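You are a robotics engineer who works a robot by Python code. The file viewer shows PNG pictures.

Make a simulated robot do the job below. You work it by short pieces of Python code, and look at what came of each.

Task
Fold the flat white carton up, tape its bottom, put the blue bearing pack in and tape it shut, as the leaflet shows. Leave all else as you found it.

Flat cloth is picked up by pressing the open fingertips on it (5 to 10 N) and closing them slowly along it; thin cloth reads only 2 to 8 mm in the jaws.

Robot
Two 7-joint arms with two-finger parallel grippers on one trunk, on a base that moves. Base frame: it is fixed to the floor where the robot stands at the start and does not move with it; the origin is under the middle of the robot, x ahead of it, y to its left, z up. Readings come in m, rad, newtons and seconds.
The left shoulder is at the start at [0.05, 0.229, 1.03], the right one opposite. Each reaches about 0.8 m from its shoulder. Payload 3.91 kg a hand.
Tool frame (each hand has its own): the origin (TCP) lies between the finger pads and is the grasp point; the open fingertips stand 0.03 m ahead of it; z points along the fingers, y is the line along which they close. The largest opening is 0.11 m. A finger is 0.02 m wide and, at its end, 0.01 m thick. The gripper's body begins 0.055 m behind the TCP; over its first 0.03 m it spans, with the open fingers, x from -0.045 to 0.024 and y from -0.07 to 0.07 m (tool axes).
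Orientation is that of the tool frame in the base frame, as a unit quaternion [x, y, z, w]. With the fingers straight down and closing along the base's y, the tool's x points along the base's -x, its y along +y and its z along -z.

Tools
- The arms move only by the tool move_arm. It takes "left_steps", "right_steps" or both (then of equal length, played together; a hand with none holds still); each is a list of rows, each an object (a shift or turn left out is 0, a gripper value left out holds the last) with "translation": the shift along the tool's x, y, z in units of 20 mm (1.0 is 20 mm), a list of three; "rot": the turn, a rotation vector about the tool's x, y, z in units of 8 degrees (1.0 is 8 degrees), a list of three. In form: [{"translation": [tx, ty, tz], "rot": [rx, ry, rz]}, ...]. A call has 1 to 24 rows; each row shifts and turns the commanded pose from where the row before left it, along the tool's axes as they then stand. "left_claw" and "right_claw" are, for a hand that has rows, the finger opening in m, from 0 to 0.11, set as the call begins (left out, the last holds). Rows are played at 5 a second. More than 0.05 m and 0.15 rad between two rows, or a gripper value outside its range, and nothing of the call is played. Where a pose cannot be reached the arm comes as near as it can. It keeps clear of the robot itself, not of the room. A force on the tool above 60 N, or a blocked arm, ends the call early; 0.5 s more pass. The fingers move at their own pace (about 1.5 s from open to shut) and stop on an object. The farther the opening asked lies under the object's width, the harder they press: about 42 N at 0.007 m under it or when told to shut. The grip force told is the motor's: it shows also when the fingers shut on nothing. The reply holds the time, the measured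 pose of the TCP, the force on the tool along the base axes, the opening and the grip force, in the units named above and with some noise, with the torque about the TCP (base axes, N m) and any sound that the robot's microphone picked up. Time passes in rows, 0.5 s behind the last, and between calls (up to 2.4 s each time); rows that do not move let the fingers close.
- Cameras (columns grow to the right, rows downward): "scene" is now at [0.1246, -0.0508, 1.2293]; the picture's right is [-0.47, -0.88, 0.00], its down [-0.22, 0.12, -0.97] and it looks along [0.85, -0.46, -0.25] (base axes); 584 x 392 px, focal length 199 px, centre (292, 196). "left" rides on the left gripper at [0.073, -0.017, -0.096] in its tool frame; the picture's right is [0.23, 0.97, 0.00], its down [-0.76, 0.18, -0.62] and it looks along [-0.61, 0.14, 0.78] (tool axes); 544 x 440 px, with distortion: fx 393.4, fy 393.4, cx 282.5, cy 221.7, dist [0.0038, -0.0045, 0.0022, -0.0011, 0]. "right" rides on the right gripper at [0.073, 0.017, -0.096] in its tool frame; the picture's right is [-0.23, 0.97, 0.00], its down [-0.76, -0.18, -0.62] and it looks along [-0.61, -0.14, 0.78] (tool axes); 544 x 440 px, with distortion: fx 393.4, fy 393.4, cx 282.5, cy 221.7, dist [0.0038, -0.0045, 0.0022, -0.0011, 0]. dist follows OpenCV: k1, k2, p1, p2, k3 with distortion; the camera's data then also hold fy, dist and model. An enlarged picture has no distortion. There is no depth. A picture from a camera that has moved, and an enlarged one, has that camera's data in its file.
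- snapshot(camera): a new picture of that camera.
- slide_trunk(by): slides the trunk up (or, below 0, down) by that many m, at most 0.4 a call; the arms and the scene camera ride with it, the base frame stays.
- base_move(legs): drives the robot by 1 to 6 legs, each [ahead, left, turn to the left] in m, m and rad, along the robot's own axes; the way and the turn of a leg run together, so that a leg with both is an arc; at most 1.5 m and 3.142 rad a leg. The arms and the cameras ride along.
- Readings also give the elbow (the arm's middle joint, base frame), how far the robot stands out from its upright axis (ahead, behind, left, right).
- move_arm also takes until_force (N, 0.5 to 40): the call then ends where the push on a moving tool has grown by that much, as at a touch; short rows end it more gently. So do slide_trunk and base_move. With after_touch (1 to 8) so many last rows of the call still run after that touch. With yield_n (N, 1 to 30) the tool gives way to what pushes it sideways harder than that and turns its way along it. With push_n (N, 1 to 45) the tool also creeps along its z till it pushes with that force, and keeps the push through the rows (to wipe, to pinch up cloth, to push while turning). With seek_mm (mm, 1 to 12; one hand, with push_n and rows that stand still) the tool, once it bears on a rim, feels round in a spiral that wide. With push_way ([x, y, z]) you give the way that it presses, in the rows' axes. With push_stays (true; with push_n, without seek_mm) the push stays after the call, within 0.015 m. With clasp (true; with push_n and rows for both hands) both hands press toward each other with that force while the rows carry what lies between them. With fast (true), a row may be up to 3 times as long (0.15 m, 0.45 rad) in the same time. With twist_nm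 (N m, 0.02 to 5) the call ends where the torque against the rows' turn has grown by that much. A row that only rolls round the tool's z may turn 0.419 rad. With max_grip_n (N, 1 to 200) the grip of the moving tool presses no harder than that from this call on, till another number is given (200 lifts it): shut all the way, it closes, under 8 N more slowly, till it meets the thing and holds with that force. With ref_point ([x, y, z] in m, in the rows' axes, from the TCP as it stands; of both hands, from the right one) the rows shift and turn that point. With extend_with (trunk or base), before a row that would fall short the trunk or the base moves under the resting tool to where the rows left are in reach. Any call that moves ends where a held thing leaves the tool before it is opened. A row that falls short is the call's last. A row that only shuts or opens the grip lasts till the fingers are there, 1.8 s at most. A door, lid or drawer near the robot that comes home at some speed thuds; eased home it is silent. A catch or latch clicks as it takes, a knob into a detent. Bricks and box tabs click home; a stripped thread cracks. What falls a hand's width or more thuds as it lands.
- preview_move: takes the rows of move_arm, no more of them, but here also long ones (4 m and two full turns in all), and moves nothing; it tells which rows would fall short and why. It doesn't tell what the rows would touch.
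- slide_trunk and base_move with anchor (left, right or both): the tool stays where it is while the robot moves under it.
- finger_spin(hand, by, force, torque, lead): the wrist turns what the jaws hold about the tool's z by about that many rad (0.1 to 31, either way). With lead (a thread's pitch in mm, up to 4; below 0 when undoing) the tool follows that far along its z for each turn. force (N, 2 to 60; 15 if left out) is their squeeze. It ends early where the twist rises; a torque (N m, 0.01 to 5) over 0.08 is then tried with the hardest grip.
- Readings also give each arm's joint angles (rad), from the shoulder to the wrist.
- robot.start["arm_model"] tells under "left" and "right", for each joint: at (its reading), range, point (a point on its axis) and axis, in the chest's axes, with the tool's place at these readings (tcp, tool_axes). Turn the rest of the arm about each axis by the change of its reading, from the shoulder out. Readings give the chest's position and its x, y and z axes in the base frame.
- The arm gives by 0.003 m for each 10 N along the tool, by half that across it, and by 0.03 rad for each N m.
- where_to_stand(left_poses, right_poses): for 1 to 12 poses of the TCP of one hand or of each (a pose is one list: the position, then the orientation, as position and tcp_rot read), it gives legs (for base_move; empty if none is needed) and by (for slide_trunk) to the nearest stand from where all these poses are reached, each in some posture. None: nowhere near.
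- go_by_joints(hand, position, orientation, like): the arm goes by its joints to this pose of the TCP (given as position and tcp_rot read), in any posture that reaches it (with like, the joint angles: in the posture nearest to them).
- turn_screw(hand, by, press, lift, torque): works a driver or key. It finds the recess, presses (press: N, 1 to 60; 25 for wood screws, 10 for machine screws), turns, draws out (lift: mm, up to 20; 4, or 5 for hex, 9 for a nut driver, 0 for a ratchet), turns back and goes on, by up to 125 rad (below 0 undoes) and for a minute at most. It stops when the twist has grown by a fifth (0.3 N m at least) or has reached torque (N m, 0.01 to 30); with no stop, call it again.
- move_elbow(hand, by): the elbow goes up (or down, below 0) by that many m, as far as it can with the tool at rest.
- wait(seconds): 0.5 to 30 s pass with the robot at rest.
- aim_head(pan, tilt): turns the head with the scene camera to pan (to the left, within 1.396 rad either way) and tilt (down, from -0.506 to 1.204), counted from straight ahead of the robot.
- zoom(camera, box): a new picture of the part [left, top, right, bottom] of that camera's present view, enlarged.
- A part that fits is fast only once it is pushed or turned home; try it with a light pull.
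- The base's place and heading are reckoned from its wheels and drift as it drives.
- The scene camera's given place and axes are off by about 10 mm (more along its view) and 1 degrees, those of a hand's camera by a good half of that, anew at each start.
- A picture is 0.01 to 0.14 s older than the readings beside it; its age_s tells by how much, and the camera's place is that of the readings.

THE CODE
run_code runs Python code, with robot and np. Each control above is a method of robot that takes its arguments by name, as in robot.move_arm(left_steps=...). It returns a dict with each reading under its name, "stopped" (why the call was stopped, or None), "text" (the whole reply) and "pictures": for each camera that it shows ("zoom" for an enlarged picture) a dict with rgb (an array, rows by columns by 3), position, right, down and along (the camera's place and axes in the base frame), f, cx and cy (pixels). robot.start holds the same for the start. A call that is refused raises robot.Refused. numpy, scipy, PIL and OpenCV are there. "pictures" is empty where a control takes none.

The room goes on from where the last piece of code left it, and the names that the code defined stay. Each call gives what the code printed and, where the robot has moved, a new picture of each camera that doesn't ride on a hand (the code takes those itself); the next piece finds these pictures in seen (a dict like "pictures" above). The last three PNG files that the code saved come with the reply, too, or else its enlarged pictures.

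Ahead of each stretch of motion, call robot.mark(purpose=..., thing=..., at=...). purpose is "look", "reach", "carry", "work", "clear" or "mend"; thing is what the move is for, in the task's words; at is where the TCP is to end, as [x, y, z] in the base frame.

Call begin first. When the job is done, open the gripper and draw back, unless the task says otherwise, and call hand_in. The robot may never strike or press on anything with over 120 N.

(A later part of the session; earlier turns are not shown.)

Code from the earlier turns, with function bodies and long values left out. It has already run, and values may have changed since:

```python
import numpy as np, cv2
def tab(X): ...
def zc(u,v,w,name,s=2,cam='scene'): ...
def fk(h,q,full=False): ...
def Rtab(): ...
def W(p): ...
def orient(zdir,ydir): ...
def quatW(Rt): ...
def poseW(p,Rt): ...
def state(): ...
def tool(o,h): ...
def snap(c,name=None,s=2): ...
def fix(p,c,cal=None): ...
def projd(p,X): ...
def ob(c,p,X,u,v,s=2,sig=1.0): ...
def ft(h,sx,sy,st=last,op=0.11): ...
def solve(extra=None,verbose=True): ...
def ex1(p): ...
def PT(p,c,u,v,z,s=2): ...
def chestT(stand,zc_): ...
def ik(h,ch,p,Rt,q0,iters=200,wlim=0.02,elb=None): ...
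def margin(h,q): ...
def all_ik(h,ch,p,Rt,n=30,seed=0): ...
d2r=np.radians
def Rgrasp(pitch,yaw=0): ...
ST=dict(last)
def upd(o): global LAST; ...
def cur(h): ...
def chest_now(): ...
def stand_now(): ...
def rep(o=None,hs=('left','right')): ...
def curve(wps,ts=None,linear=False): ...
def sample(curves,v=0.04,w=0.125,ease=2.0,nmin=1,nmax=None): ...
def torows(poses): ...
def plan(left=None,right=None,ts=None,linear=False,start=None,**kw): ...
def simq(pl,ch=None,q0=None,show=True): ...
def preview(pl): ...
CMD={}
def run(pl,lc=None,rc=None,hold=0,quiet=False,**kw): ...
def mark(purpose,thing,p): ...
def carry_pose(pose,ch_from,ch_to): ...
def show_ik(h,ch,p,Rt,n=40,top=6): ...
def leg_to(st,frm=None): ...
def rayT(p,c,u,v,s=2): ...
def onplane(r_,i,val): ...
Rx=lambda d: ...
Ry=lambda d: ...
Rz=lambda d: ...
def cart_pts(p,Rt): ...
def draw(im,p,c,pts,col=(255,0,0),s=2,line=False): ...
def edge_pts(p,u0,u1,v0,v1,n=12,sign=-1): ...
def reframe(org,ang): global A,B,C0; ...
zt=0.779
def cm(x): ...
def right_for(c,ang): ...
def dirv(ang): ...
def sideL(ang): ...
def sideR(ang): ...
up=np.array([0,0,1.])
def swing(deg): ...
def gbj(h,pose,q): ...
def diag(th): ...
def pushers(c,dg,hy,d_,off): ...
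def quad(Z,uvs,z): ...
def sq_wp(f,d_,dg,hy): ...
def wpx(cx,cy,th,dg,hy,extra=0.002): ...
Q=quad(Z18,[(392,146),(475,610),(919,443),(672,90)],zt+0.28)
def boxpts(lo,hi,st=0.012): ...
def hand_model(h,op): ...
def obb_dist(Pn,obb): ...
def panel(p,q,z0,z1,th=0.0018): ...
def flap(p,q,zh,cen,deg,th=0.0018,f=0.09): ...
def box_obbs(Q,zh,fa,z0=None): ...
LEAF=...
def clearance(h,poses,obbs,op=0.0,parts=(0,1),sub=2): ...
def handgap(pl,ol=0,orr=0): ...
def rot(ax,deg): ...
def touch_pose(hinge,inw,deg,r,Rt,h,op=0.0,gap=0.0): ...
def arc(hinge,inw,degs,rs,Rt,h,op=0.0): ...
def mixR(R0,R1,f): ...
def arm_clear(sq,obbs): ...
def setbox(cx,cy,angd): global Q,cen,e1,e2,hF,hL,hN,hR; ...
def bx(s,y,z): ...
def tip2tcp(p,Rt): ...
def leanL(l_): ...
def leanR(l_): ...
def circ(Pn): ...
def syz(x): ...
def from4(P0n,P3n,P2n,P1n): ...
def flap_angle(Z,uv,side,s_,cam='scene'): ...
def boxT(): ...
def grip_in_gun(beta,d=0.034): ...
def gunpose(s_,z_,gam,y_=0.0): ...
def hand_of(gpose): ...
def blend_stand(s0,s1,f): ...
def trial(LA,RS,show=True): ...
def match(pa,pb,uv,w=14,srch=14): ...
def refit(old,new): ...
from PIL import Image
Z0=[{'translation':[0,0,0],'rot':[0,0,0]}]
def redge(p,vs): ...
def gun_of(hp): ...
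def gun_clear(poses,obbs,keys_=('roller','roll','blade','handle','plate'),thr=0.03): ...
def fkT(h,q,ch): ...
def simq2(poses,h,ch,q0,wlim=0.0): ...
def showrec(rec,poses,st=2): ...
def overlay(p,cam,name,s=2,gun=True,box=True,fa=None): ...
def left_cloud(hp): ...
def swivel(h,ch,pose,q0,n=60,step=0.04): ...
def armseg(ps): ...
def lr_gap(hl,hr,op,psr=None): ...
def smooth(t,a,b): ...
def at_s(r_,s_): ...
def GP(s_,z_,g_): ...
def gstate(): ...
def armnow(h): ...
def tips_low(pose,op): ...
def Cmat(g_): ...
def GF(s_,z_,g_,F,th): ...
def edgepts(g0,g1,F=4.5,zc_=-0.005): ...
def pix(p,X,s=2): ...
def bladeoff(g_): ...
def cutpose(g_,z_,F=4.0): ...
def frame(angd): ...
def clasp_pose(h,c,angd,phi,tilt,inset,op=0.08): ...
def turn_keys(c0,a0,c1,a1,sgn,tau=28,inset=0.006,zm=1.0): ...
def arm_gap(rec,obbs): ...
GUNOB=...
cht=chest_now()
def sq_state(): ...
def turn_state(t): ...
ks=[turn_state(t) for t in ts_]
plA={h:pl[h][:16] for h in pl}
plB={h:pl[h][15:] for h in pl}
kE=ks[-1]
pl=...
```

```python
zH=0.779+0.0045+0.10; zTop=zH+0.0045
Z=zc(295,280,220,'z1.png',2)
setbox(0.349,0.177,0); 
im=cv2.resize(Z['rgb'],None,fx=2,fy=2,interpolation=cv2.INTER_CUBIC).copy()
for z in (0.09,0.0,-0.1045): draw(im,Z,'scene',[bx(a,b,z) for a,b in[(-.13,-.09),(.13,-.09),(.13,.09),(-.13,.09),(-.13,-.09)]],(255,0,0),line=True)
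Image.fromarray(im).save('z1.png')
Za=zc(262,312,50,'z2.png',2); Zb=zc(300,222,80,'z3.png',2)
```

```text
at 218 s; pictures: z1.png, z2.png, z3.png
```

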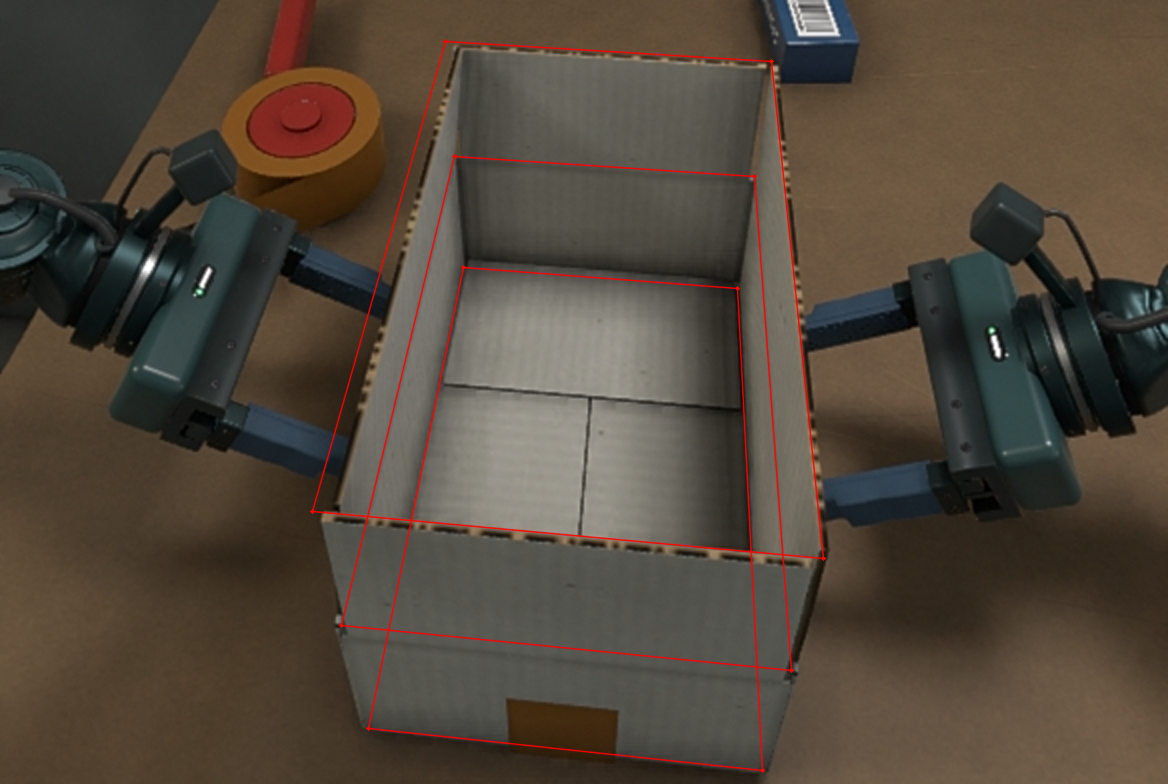

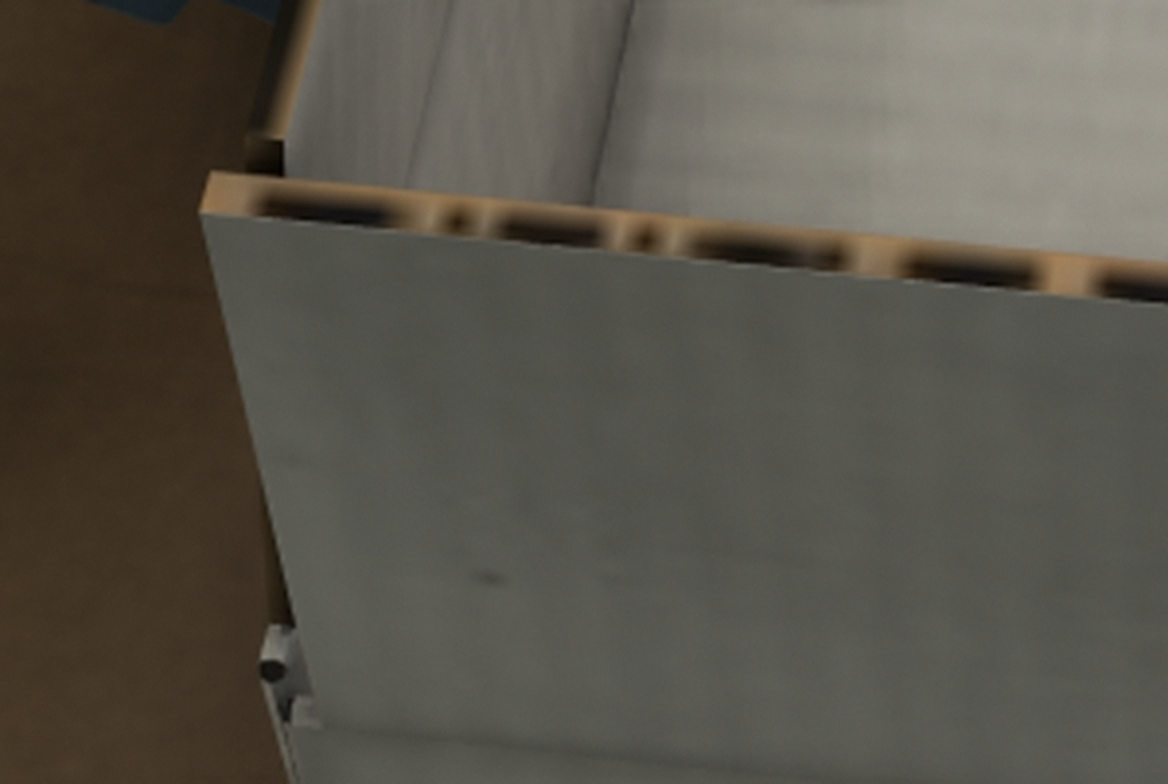

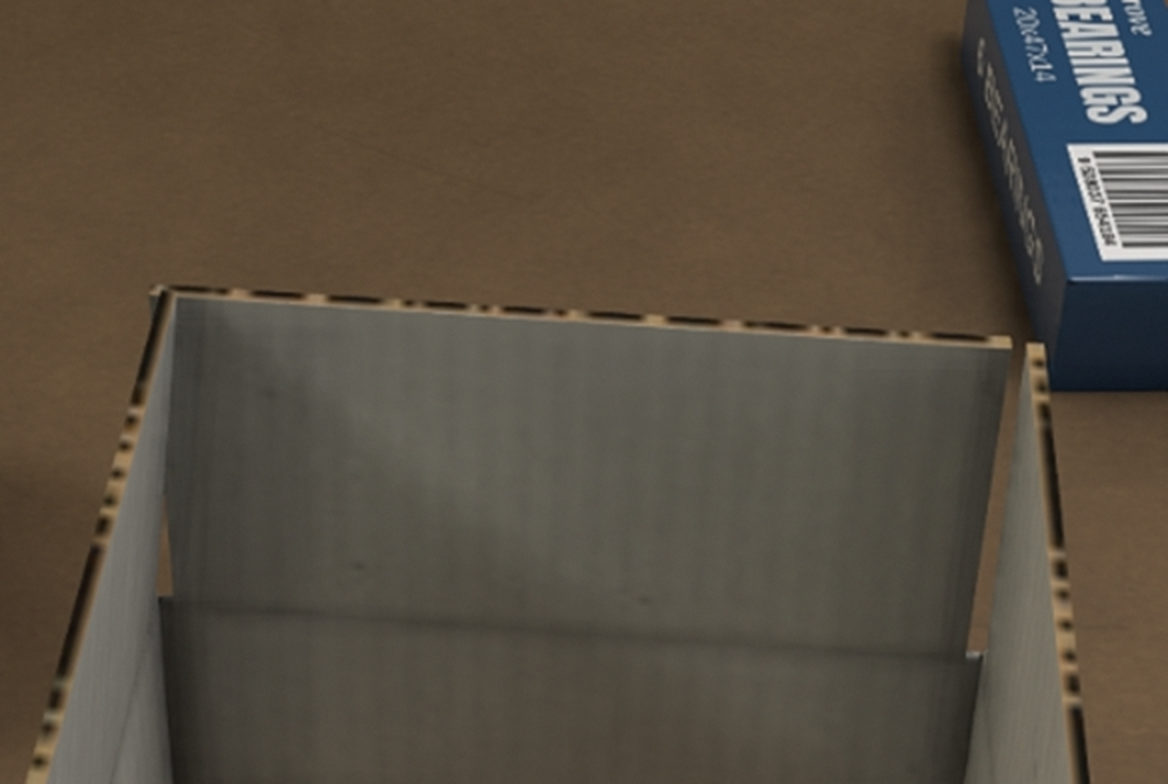

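```python
Zp=zc(337,207,50,'z1.png',2)
PK=np.array([0.5035,0.5905,0.799]); pa=96.5
def packgrip(beta,d=-0.02,ang=pa,c=PK,dz=0.012):
    u=dirv(ang); z=np.sin(d2r(beta))*u-np.cos(d2r(beta))*up; x=np.cos(d2r(beta))*u+np.sin(d2r(beta))*up
    return c+d*u+dz*up,np.column_stack([x,np.cross(z,x),z])
OB=box_obbs(Q,zH+0.003,{'L':-12,'R':-15,'N':0,'F':0}); OB.update(LEAF); OB.update(GUNOB)
for st in ((0.37,-0.26,25),(0.37,-0.25,35),(0.40,-0.25,25),(0.40,-0.25,35),(0.37,-0.25,45)):
  for zc_ in (1.11,):
    for beta in (15,25):
        ch=chestT((st[0],st[1],d2r(st[2])),zc_); q_,e,ps=ik('right',ch,*packgrip(beta),[1.2,0.4,-1.6,0.9,-1.6,1.2,0.8],iters=80,wlim=0.003)
        print(st,zc_,beta,q_.round(2),round(e,4),ps[3].round(2),{k:v for k,v in arm_gap([(q_,e,ps)],OB).items() if v<0.08})
```

```text
(0.37, -0.26, 25) 1.11 15 [ 1.36  0.38 -1.58  0.04 -1.47  1.11 -0.03] 0.044 [0.52 0.18 1.05] {'fR': 0.034, 'fF': 0.056}
(0.37, -0.26, 25) 1.11 25 [ 1.34  0.4  -1.63  0.07 -1.42  0.92 -0.01] 0.0151 [0.53 0.18 1.04] {'fR': 0.034, 'fF': 0.056}
(0.37, -0.25, 35) 1.11 15 [ 1.34  0.68 -1.5   0.23 -1.54  1.11  0.04] 0.0 [0.53 0.23 1.05] {'fR': 0.046, 'fF': 0.069}
(0.37, -0.25, 35) 1.11 25 [ 1.31  0.94 -1.56  0.75 -1.69  0.9   0.37] 0.0 [0.61 0.22 1.06] {'leaf': 0.065}
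(0.4, -0.25, 25) 1.11 15 [ 1.36  0.34 -1.59  0.04 -1.49  1.11  0.03] 0.0365 [0.54 0.19 1.05] {'fR': 0.044, 'fF': 0.065}
(0.4, -0.25, 25) 1.11 25 [ 1.35  0.42 -1.56  0.22 -1.61  0.92  0.15] 0.0057 [0.56 0.2  1.05] {'fR': 0.054, 'fF': 0.076}
(0.4, -0.25, 35) 1.11 15 [ 1.35  0.59 -1.5   0.13 -1.55  1.12  0.04] 0.0008 [0.53 0.23 1.05] {'fR': 0.045, 'fF': 0.068}
(0.4, -0.25, 35) 1.11 25 [ 1.32  0.88 -1.57  0.73 -1.71  0.92  0.43] 0.0 [0.63 0.22 1.06] {'leaf': 0.052}
(0.37, -0.25, 45) 1.11 15 [ 1.28  1.14 -1.55  0.71 -1.53  1.06  0.25] 0.0 [0.59 0.24 1.07] {}
(0.37, -0.25, 45) 1.11 25 [ 1.26  1.27 -1.6   0.97 -1.66  0.85  0.46] 0.0 [0.63 0.23 1.08] {'leaf': 0.055}
at 218 s; pictures: z1.png
```

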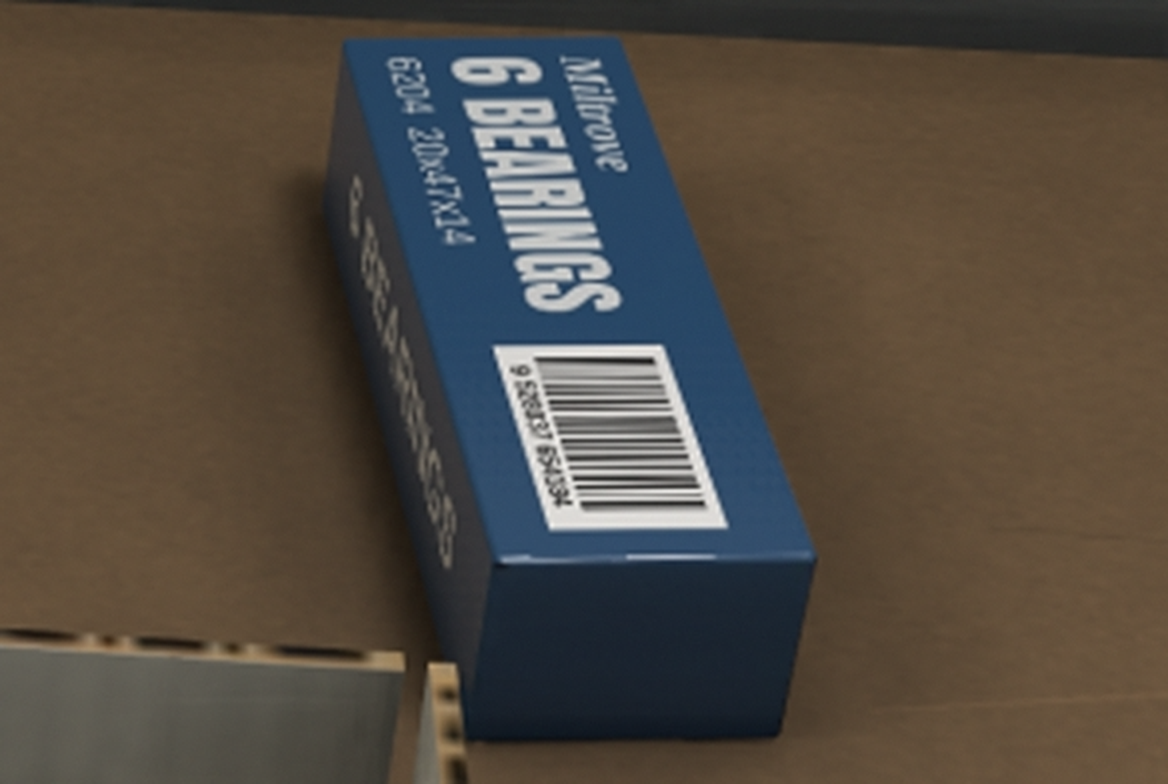

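```python
T=[PT(Zp,'scene',*uv,0.819) for uv in((345,41),(621,38),(816,558),(498,560))]; print(np.round(T,4),PT(Zp,'scene',780,737,zt))
OB=box_obbs(Q,zH+0.003,{'L':5,'R':0,'N':0,'F':0}); OB.update(LEAF); OB.update(GUNOB)
print(syz(cur('left')[0]),syz(cur('right')[0]),leanL(62).round(2),cur('left')[1].round(2))
def tL(y,z,l_,s_=0.0): return tip2tcp(bx(s_,-y,z),leanL(l_))
def tR(y,z,l_,s_=0.0): return tip2tcp(bx(s_,y,z),leanR(l_))
K1=[(0.112,-0.025,60),(0.112,0.07,48),(0.085,0.118,38),(0.052,0.105,32),(0.049,0.064,30)]
pl=plan(left=[tL(*k) for k in K1],right=[tR(*k) for k in K1],ts=[0,1.3,4.2,6,7.5,9],v=0.03)
sq={h:simq2(pl[h],h,cht,ST[h+'_joint angles'],0.002) for h in pl}
print(len(pl['left']),handgap(pl,0.08,0.08))
for h in pl: print(h,clearance(h,pl[h][1:],OB,0.08),arm_gap(sq[h],{'leaf':LEAF['leaf']}),sq[h][-1][0].round(2))
```

```text
[[0.4655 0.676  0.819 ]
 [0.5228 0.6826 0.819 ]
 [0.5401 0.5165 0.819 ]
 [0.4835 0.5106 0.819 ]] [0.5396 0.5133 0.779 ]
[ 0.0006 -0.1255 -0.0274] [ 0.0013  0.1252 -0.0272] [[ 0.47 -0.    0.88]
 [-0.   -1.   -0.  ]
 [ 0.88  0.   -0.47]] [[ 0.48  0.    0.88]
 [-0.   -1.    0.  ]
 [ 0.88 -0.   -0.48]]
12 0.029134665205267973
left {'wL': (0.008, 0.0), 'fL': (0.003, 10.0), 'gunfront': (0.026, 0.0)} {'leaf': 0.517} [ 1.05  0.54 -1.06  1.74 -1.68  1.41 -0.62]
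right {'wR': (0.008, 0.0), 'fR': (0.01, 10.0), 'leaf': (0.028, 1.0)} {'leaf': 0.046} [ 0.97  0.7  -0.99  1.9  -1.73  1.38 -0.46]
at 218 s; pictures: none, as the robot has not moved
```

```python
K1=[(0.112,-0.025,60),(0.112,0.07,48),(0.085,0.118,38),(0.050,0.105,32),(0.048,0.066,30),(0.075,0.06,30),(0.102,0.054,30)]
pl=plan(left=[tL(*k) for k in K1],right=[tR(*k) for k in K1],ts=[0,1.3,4.2,6,7.5,9,11,13],v=0.02)
print(len(pl['left']),handgap(pl,0.08,0.08))
mark('mend','long flaps',pl['left'][-1][0])
o=run(pl,hold=2); sq_state()
Z=zc(295,280,260,'z1.png',2)
```

```text
20 0.0275772572054771
t 222.6 stopped: None
left [0.2342 0.1761 0.9642] z [ 0.498  0.001 -0.867] y [-0.001 -1.    -0.001] F [ 4.8 -1.8  0.9] M [-0.03  0.    0.02] open 0.0796 0.0
   q [0.953, 0.644, -0.944, 1.761, -1.667, 1.466, -0.735] elbow [-0.059 -0.039  1.053]
right [0.4635 0.1749 0.9638] z [-0.502  0.003 -0.865] y [-0.     1.     0.003] F [-5.6  0.9  0.4] M [ 0.02 -0.02 -0.08] open 0.0805 0.0
   q [0.857, 0.826, -0.88, 1.936, -1.684, 1.391, -0.576] elbow [ 0.792 -0.002  1.059]
   | left_mean force: [2.06, -5.03, 0.62]
   | right_mean force: [-1.19, 5.22, 0.21]
   | left joints allow a turn about the tool's z of: [2.269, -3.84]
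   | right joints allow a turn about the tool's z of: [3.665, -2.443]
   | stops so far: 2, the hardest at 66 N
   left off target [ 2.2 -0.9  0.7] mm [ 0.1  0.1 -0. ] deg
   right off target [-2.5 -2.1  0.3] mm [0.2 0.2 0. ] deg
left F s,y,z [-0.1  5.4  0.6]
right F s,y,z [ 0.9 -5.3  0.2]
at 223 s; pictures: scene, z1.png
```

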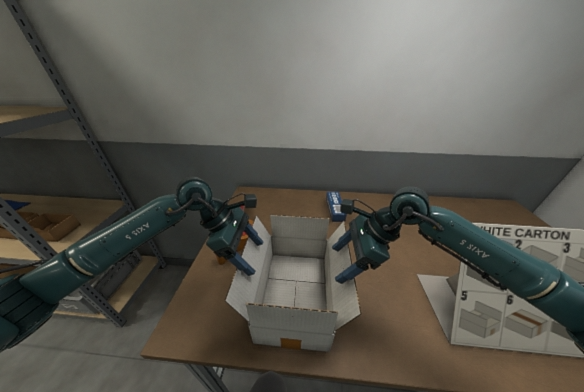

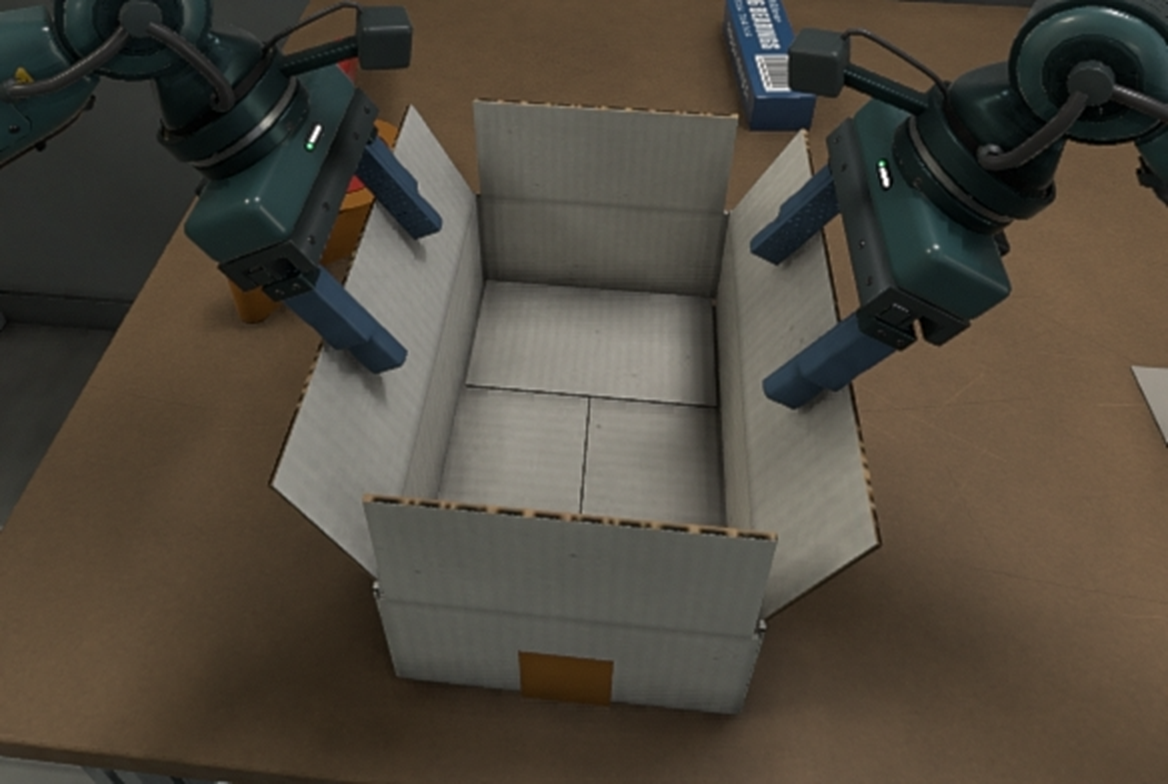

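```python
K1=[(0.075,0.06,30),(0.058,0.068,30)]
pl=plan(left=[tL(*k) for k in K1],right=[tR(*k) for k in K1],start=CMD,ts=[0,1.6,2.7],v=0.018,ease=1.5)
mark('clear','long flaps',pl['left'][-1][0])
o=run(pl); sq_state()
Z=zc(295,280,260,'z1.png',2)
```

```text
t 224.0 stopped: None
left [0.2767 0.1745 0.9805] z [ 0.497  0.002 -0.868] y [ 0.001 -1.    -0.002] F [-0.6  0.2  0.2] M [0.01 0.03 0.  ] open 0.0797 0.0
   q [1.002, 0.543, -0.977, 1.763, -1.703, 1.482, -0.623] elbow [-0.032 -0.015  1.053]
right [0.4222 0.1763 0.9771] z [-0.498 -0.001 -0.867] y [-0.002  1.    -0.   ] F [ 0.2  0.5 -0.5] M [0.01 0.02 0.01] open 0.0805 0.0
   q [0.923, 0.705, -0.92, 1.916, -1.735, 1.428, -0.473] elbow [0.762 0.024 1.055]
   | left joints allow a turn about the tool's z of: [2.269, -3.84]
   | right joints allow a turn about the tool's z of: [3.491, -2.443]
   | stops so far: 2, the hardest at 66 N
   left off target [ 0.7 -2.5  3. ] mm [0.1 0.2 0.1] deg
   right off target [ 0.2 -0.7 -0.4] mm [-0.  -0.1  0.1] deg
left F s,y,z [ 0.2 -0.6  0.2]
right F s,y,z [ 0.5  0.2 -0.5]
at 224 s; pictures: scene, z1.png
```

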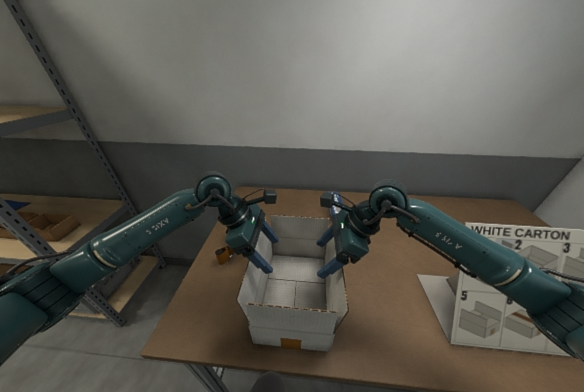

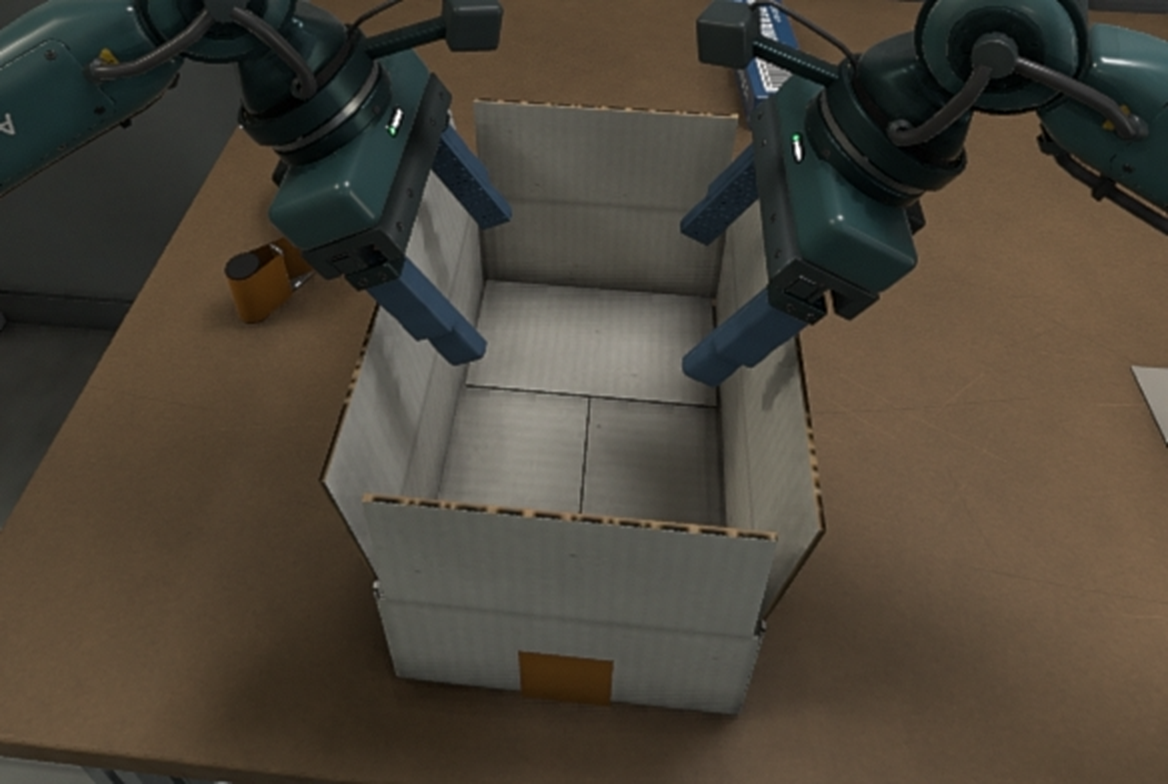

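```python
PK=np.array([0.503,0.5955,0.799]); pa=96.0
OB=box_obbs(Q,zH+0.003,{'L':-10,'R':-10,'N':0,'F':0}); OB.update(LEAF); OB.update(GUNOB)
cht=chest_now(); zc0=cht[0][2]; s0=stand_now()
grip=packgrip(22,-0.022,pa,PK); preg=(grip[0]-0.075*grip[1][:,2],grip[1])
RA=(np.array([0.48,0.39,1.08]),mixR(CMD['right'][1],grip[1],0.85))
LWt=(bx(-0.04,-0.15,0.20),leanL(15))
pl=plan(left=[tL(0.06,0.115,28),LWt,LWt],right=[tR(0.06,0.115,28),(np.array([0.45,0.27,1.07]),mixR(CMD['right'][1],grip[1],0.4)),RA],start=CMD,ts={'left':[0,2.5,9,12],'right':[0,2.5,7,12]},v=0.04)
sq={h:simq2(pl[h],h,cht,ST[h+'_joint angles'],0.002) for h in pl}
print(len(pl['left']),handgap(pl,0.08,0.09))
for h in pl: print(h,clearance(h,pl[h][1:],OB,0.09),arm_gap(sq[h],{'leaf':LEAF['leaf']}),sq[h][-1][0].round(2),sq[h][-1][2][3].round(2))
for pst in ((0.38,-0.248,d2r(47)),(0.34,-0.248,d2r(47))):
  for wl_ in (0,0.003):
    qr=sq['right'][-1][0]; print(pst,wl_)
    for f in np.linspace(0,1,9):
        ch=chestT(blend_stand(s0,pst,f),zc0); qr,e,ps=ik('right',ch,*RA,qr,iters=40,wlim=wl_)
        if f in(0.5,1): print('   ',qr.round(2),round(e,4),ps[3].round(2),arm_gap([(qr,e,ps)],{'leaf':LEAF['leaf']}),carry_pose(LWt,cht,ch)[0].round(2))
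    pl2=plan(right=[(np.array([0.502,0.51,0.96]),grip[1]),preg,grip],start={'right':RA},ts=[0,5,7.5,10])
    rec=simq2(pl2['right'],'right',ch,qr,wl_); print('   ',rec[-1][0].round(2),round(rec[-1][1],4),rec[-1][2][3].round(2),{k:v for k,v in arm_gap(rec,OB).items() if v<0.1})
```

```text
15 0.0415618853476205
left {'fL': (0.023, 0.0)} {'leaf': 0.527} [ 1.44  0.76 -1.17  1.91 -1.43  1.67 -0.5 ] [-0.09 -0.02  1.17]
right {'fR': (0.023, 0.0)} {'leaf': 0.128} [ 1.46  0.47 -1.15  1.19 -1.96  1.5   0.41] [0.69 0.1  1.17]
(0.38, -0.248, np.float64(0.8203047484373349)) 0
    [ 1.32  1.11 -1.05  1.67 -1.89  1.55  0.62] 0.0 [0.73 0.14 1.17] {'leaf': 0.095} [0.07 0.06 1.08]
    [ 1.18  1.82 -1.06  1.97 -1.67  1.33  0.69] 0.0 [0.75 0.14 1.23] {'leaf': 0.147} [-0.02 -0.06  1.08]
    [ 0.91  1.11 -1.27  0.7  -1.65  0.8   0.32] 0.0 [0.59 0.24 1.1 ] {'fR': 0.097, 'leaf': 0.079}
(0.38, -0.248, np.float64(0.8203047484373349)) 0.003
    [ 1.4   1.12 -1.15  1.67 -1.85  1.51  0.63] 0.0 [0.74 0.14 1.18] {'leaf': 0.104} [0.07 0.06 1.08]
    [ 1.31  1.81 -1.16  1.97 -1.69  1.37  0.69] 0.0 [0.75 0.14 1.22] {'leaf': 0.137} [-0.02 -0.06  1.08]
    [ 0.95  1.11 -1.35  0.7  -1.61  0.78  0.33] 0.0 [0.59 0.24 1.11] {'fR': 0.098, 'leaf': 0.082}
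(0.34, -0.248, np.float64(0.8203047484373349)) 0
    [ 1.31  1.16 -1.04  1.68 -1.86  1.53  0.59] 0.0 [0.73 0.13 1.17] {'leaf': 0.102} [0.05 0.06 1.08]
    [ 1.17  1.94 -1.09  1.95 -1.61  1.26  0.58] 0.0 [0.72 0.11 1.24] {'leaf': 0.172} [-0.06 -0.06  1.08]
    [ 0.9   1.16 -1.33  0.67 -1.51  0.76  0.21] 0.0 [0.57 0.23 1.11] {'fR': 0.089}
(0.34, -0.248, np.float64(0.8203047484373349)) 0.003
    [ 1.39  1.18 -1.14  1.68 -1.83  1.5   0.6 ] 0.0 [0.73 0.13 1.18] {'leaf': 0.11} [0.05 0.06 1.08]
    [ 1.29  1.92 -1.17  1.95 -1.64  1.31  0.58] 0.0 [0.72 0.11 1.23] {'leaf': 0.161} [-0.06 -0.06  1.08]
    [ 0.93  1.16 -1.38  0.67 -1.48  0.75  0.21] 0.0 [0.56 0.23 1.11] {'fR': 0.089}
at 224 s; pictures: none, as the robot has not moved
```

```python
mark('reach','blue bearing pack',grip[0])
o=run(pl,rc=0.09)
pR0=snap('right','r0.png',2)
pst=(0.35,-0.248,d2r(47))
print(ST['right_elbow'],tab(np.array(ST['right_elbow'])))
if tab(np.array(ST['right_elbow']))[2]>1.12:
    o=upd(robot.base_move(legs=[leg_to(pst)],anchor='right')); rep(o); print(stand_now(),chest_now()[0])
    pR1=snap('right','r.png',2)
```

```text
t 227.2 stopped: None
left [0.1998 0.1373 1.0846] z [ 0.254 -0.003 -0.967] y [ 0.001 -1.     0.003] F [-0.2 -0.5  0.9] M [0.02 0.02 0.03] open 0.0797 0.2
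   q [1.321, 0.71, -1.012, 1.916, -1.492, 1.778, -0.478] elbow [-0.075 -0.017  1.144]
right [0.4811 0.3915 1.0791] z [-0.135  0.364 -0.921] y [ 0.948  0.318 -0.013] F [-0.6  0.6 -0.9] M [-0.01 -0.01  0.01] open 0.0903 0.0
   q [1.372, 0.424, -0.972, 1.183, -2.096, 1.587, 0.368] elbow [0.677 0.097 1.147]
   | left joints allow a turn about the tool's z of: [2.443, -3.491]
   | right joints allow a turn about the tool's z of: [2.967, -3.316]
   | stops so far: 2, the hardest at 66 N
   left off target [0.8 0.3 1.1] mm [-0.2  0.3  0.1] deg
   right off target [ 1.1  1.5 -0.9] mm [-0.2 -0.1 -0. ] deg
[0.9786, -0.4263, 1.1471] [0.6775 0.097  1.1471]
t 233.6 stopped: None
left [-0.0366 -0.0451  1.0842] z [ 0.197  0.163 -0.967] y [ 0.643 -0.766  0.002] F [ 0.3 -0.9 -0.2] M [ 0.01 -0.04 -0.01] open 0.0797 0.0
   q [1.325, 0.709, -1.011, 1.915, -1.489, 1.78, -0.476] elbow [-0.147 -0.34   1.143]
right [0.5026 0.3849 1.081 ] z [-0.125  0.375 -0.918] y [ 0.957  0.289 -0.012] F [ 0.6  0.2 -0.3] M [-0.04  0.02  0.02] open 0.0903 0.1
   q [0.881, 1.983, -0.897, 1.955, -1.538, 1.15, 0.602] elbow [0.738 0.101 1.273]
   | stops so far: 2, the hardest at 66 N
(np.float64(0.3535905318581185), np.float64(-0.24722481005820396), np.float64(0.7907761515189244)) [ 0.3523 -0.2485  1.1919]
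at 234 s; pictures: scene, r0.png, r.png
```

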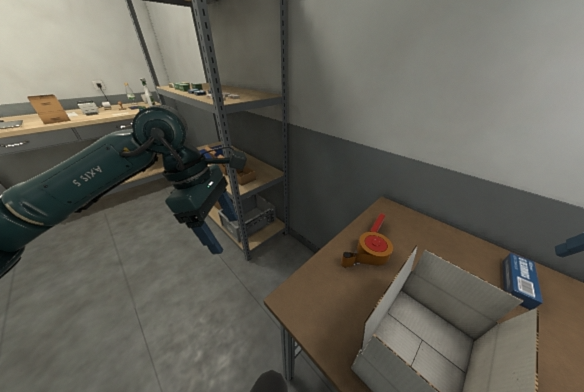

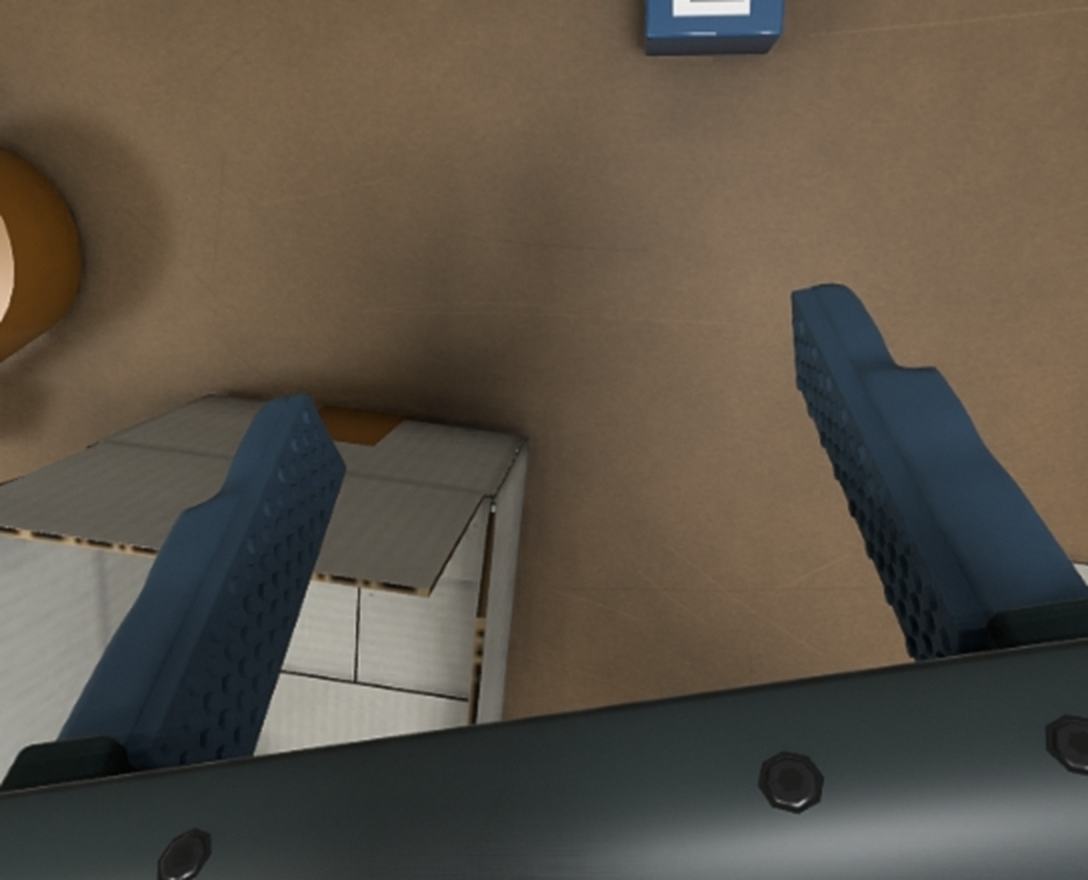

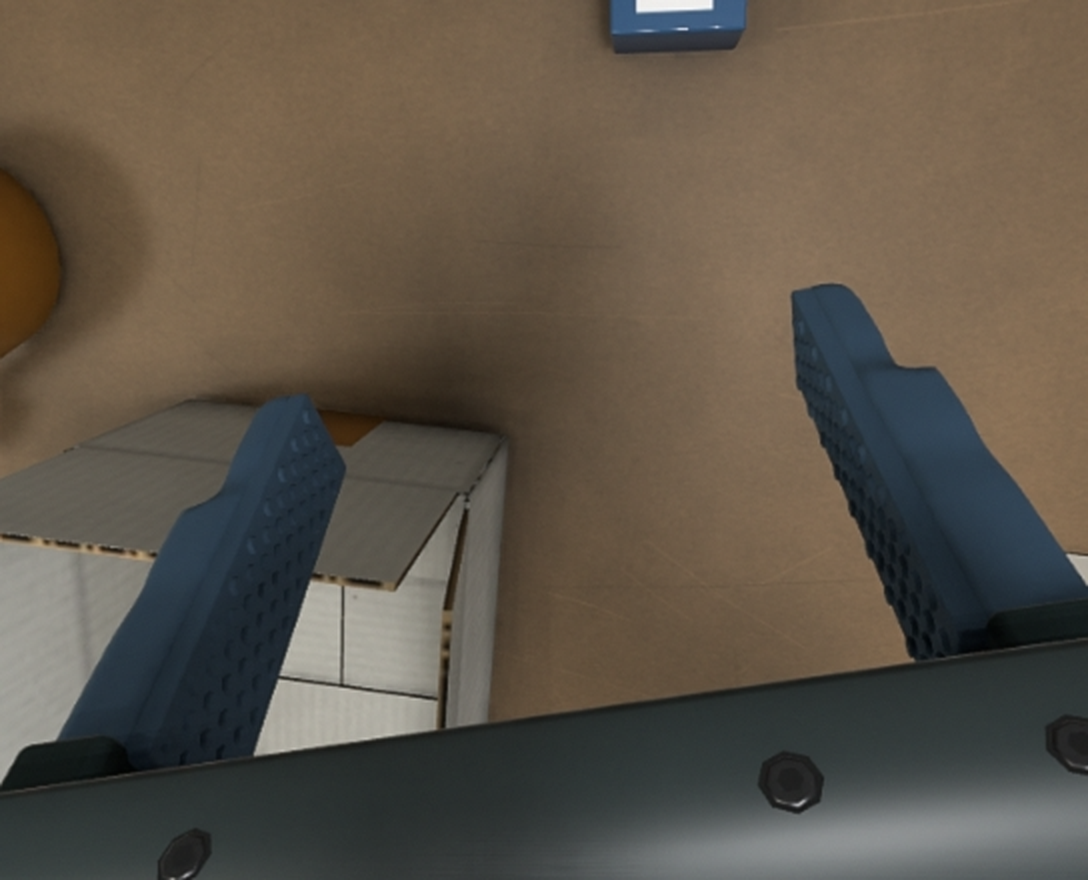

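```python
pairs=[((646,54),(614,52),zt),((770,52),(736,48),zt),((526,438),(504,435),zt),((211,395),(191,400),zt),((493,500),(466,499),zH)]
old=[PT(pR0,'right',*a,z) for a,b,z in pairs]; new=[PT(pR1,'right',*b,z) for a,b,z in pairs]; print(np.round(old,4))
org,ang=refit(old,new); reframe(org,ang); print(stand_now())
cht=chest_now()
pl=plan(right=[(np.array([0.502,0.51,0.96]),grip[1]),preg],ts=[0,5,7.5])
rec=simq2(pl['right']+[grip],'right',cht,ST['right_joint angles'],0.003); print(rec[-1][0].round(2),round(rec[-1][1],4),rec[-1][2][3].round(2),{k:v for k,v in arm_gap(rec,OB).items() if v<0.1},clearance('right',pl['right'],OB,0.09))
r_=preview({'right':pl['right']+[grip]})
```

```text
[[0.4799 0.508  0.779 ]
 [0.5383 0.5141 0.779 ]
 [0.4395 0.308  0.779 ]
 [0.2565 0.3092 0.779 ]
 [0.4406 0.3101 0.8835]]
org [0.0035 0.0007] ang -0.57 res mm [[-0.4, -0.4], [-0.1, -0.1], [0.3, -0.9], [0.7, 0.4], [-0.6, 1.1]]
(np.float64(0.35256619992846383), np.float64(-0.24446293704238928), np.float64(0.8007422242408804))
[ 0.77  1.09 -0.94  0.69 -1.81  0.87  0.25] 0.0 [0.58 0.23 1.09] {'fR': 0.085, 'fF': 0.098, 'leaf': 0.077} {}
preview: every row is in reach
at 234 s; pictures: scene
```

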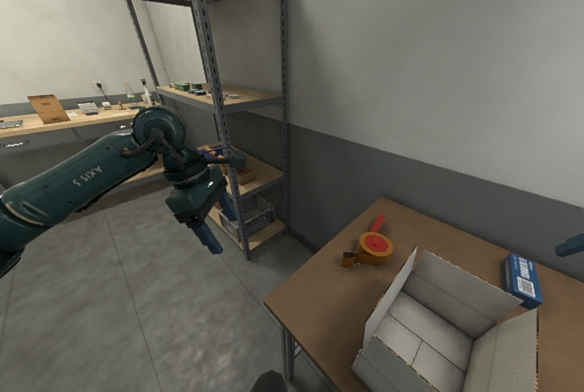

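```python
PK=np.array([0.5015,0.594,0.799]); grip=packgrip(22,-0.02,96,PK,0.018); preg=(grip[0]-0.075*grip[1][:,2],grip[1])
pl=plan(right=[(np.array([0.503,0.51,0.96]),grip[1]),preg,grip],ts=[0,4.5,7,10.5],v=0.035)
mark('reach','blue bearing pack',grip[0])
o=run(pl); pR=snap('right','r.png',2)
```

```text
t 236.4 stopped: None
right [0.5034 0.5731 0.8159] z [-0.041  0.371 -0.928] y [0.994 0.11  0.   ] F [0.1 0.4 0.2] M [0.01 0.02 0.  ] open 0.0903 0.1
   q [0.759, 1.1, -0.918, 0.709, -1.819, 0.88, 0.251] elbow [0.579 0.227 1.089]
   | right joints allow a turn about the tool's z of: [2.793, -3.142]
   | stops so far: 2, the hardest at 66 N
   right off target [-0.2 -1.  -1.1] mm [-0.1 -0.   0.3] deg
at 236 s; pictures: scene, r.png
```

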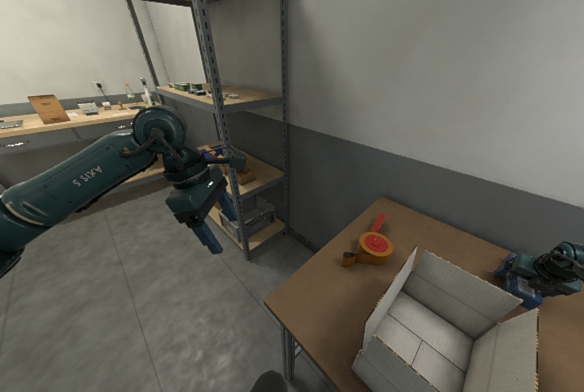

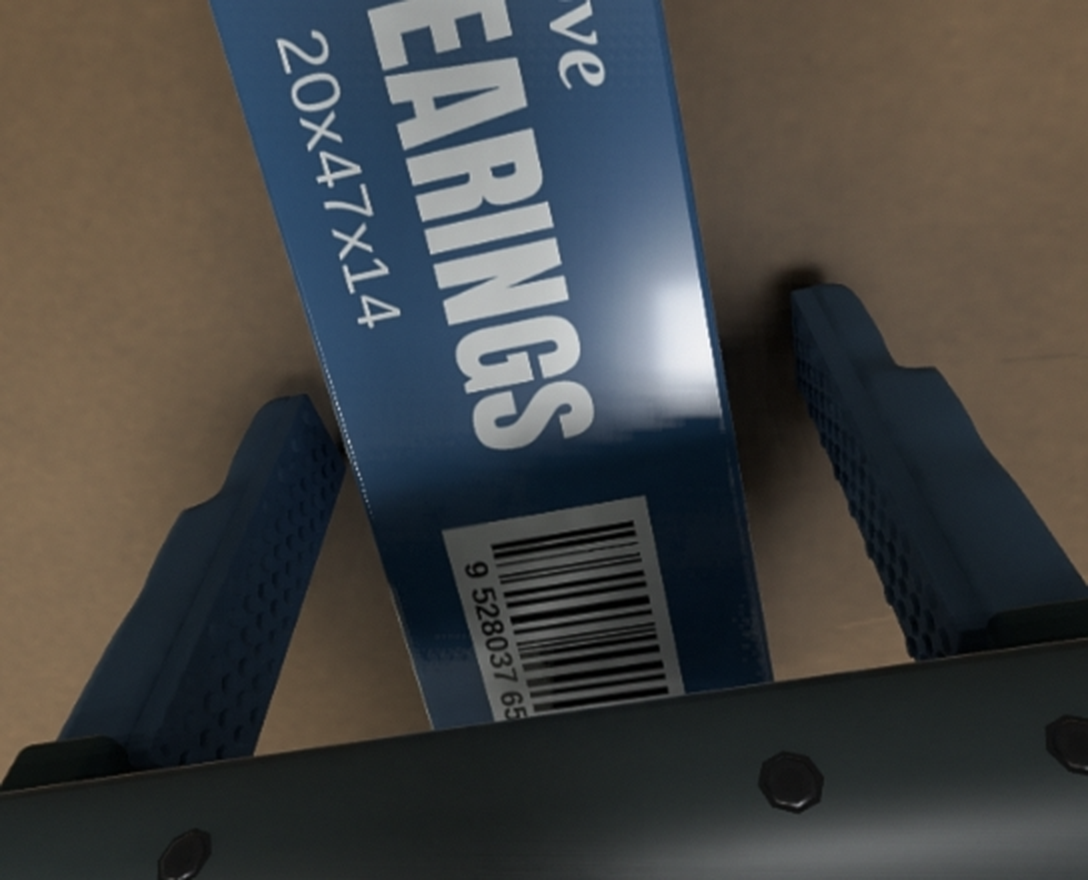

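```python
o=upd(robot.move_arm(right_steps=Z0,right_claw=0.0)); rep(o,('right',))
GRP=cur('right')
put=packgrip(22,-0.02,90,bx(0.026,0,0.805-zH),0.017)
PACKPTS=(boxpts([-0.0285,-0.083,-0.02],[0.0285,0.083,0.02],0.01)@Rz(6).T+PK-GRP[0])@GRP[1]
def pack_clear(poses,obbs,thr=0.03):
    best={}
    for i,(p_,R_) in enumerate(poses):
        for k,ob_ in obbs.items():
            d=obb_dist(p_+PACKPTS@R_.T,ob_).min()
            if k not in best or d<best[k][0]: best[k]=(round(float(d),3),i)
    return {k:v for k,v in best.items() if v[0]<thr}
wr=[(GRP[0]+[0,-0.012,0.06],GRP[1]),(np.array([0.46,0.44,1.03]),mixR(GRP[1],put[1],0.4)),(put[0]+[0.012,0.03,0.228],put[1]),(put[0]+[0,0,0.16],put[1]),(put[0]+[0,0,0.012],put[1])]
pl=plan(right=wr,ts=[0,2.5,7.5,13,15.5,21],v=0.035)
print(len(pl['right']),pack_clear(pl['right'][2:],OB),clearance('right',pl['right'][2:],OB,0.07))
for wl_ in(0,0.004):
    rec=simq2(pl['right'],'right',cht,ST['right_joint angles'],wl_); print(round(max(r_[1] for r_ in rec),4),round(min(margin('right',r_[0]).min() for r_ in rec),2),{k:v for k,v in arm_gap(rec,OB).items() if v<0.06}); print([(r_[0].round(1).tolist(),r_[2][3].round(2).tolist()) for r_ in rec[::5]])
r_=preview(pl)
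```

```text
t 237.7 stopped: None
right [0.5038 0.5732 0.816 ] z [-0.041  0.372 -0.927] y [0.994 0.112 0.001] F [ 0.7 -0.5  0.2] M [0.06 0.01 0.  ] open 0.0578 41.9
   q [0.759, 1.1, -0.918, 0.71, -1.82, 0.878, 0.255] elbow [0.582 0.224 1.087]
   | left_mean force: [0.0, 0.26, -0.1]
   | right_mean force: [0.27, -0.27, -0.01]
   | right joints allow a turn about the tool's z of: [2.793, -3.142]
   | stops so far: 2, the hardest at 66 N
25 {'fR': (0.029, 9), 'wF': (0.018, 19), 'fF': (0.015, 16), 'table': (0.018, 22)} {'wL': (0.03, 20.5), 'fL': (0.03, 20.5), 'fN': (0.029, 22.0), 'wR': (0.03, 20.5), 'fR': (0.03, 20.5), 'table': (0.023, 22.0)}
0.0357 0.01 {'fN': 0.031, 'fR': 0.024}
[([0.8, 1.1, -0.9, 0.7, -1.8, 0.9, 0.3], [0.58, 0.23, 1.09]), ([0.8, 1.4, -0.9, 1.3, -1.8, 1.1, 0.6], [0.66, 0.2, 1.16]), ([0.8, 1.7, -0.8, 1.9, -1.8, 1.3, 1.0], [0.7, 0.17, 1.22]), ([0.9, 1.6, -0.7, 2.4, -1.8, 1.7, 1.6], [0.68, 0.19, 1.2]), ([0.6, 1.3, -1.0, 2.5, -2.3, 1.7, 1.9], [0.63, 0.21, 1.12])]
0.0358 0.01 {'fN': 0.031, 'fR': 0.028}
[([0.8, 1.1, -0.9, 0.7, -1.8, 0.9, 0.3], [0.58, 0.23, 1.09]), ([0.8, 1.4, -0.9, 1.3, -1.8, 1.1, 0.6], [0.66, 0.2, 1.16]), ([0.9, 1.7, -0.9, 1.9, -1.8, 1.3, 1.0], [0.7, 0.17, 1.22]), ([0.9, 1.6, -0.7, 2.4, -1.8, 1.7, 1.6], [0.68, 0.19, 1.2]), ([0.7, 1.3, -1.1, 2.5, -2.3, 1.7, 2.0], [0.63, 0.21, 1.13])]
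preview: right hand would fall short: row 17, 18, 19 (row 17: joint 4 at its end (1 is at the shoulder); short by 0.016 m and 0.0 rad; another posture of the arm reaches the last pose; with extend_with the robot looks for a place from which the rows are in reach)
at 238 s; pictures: scene
```

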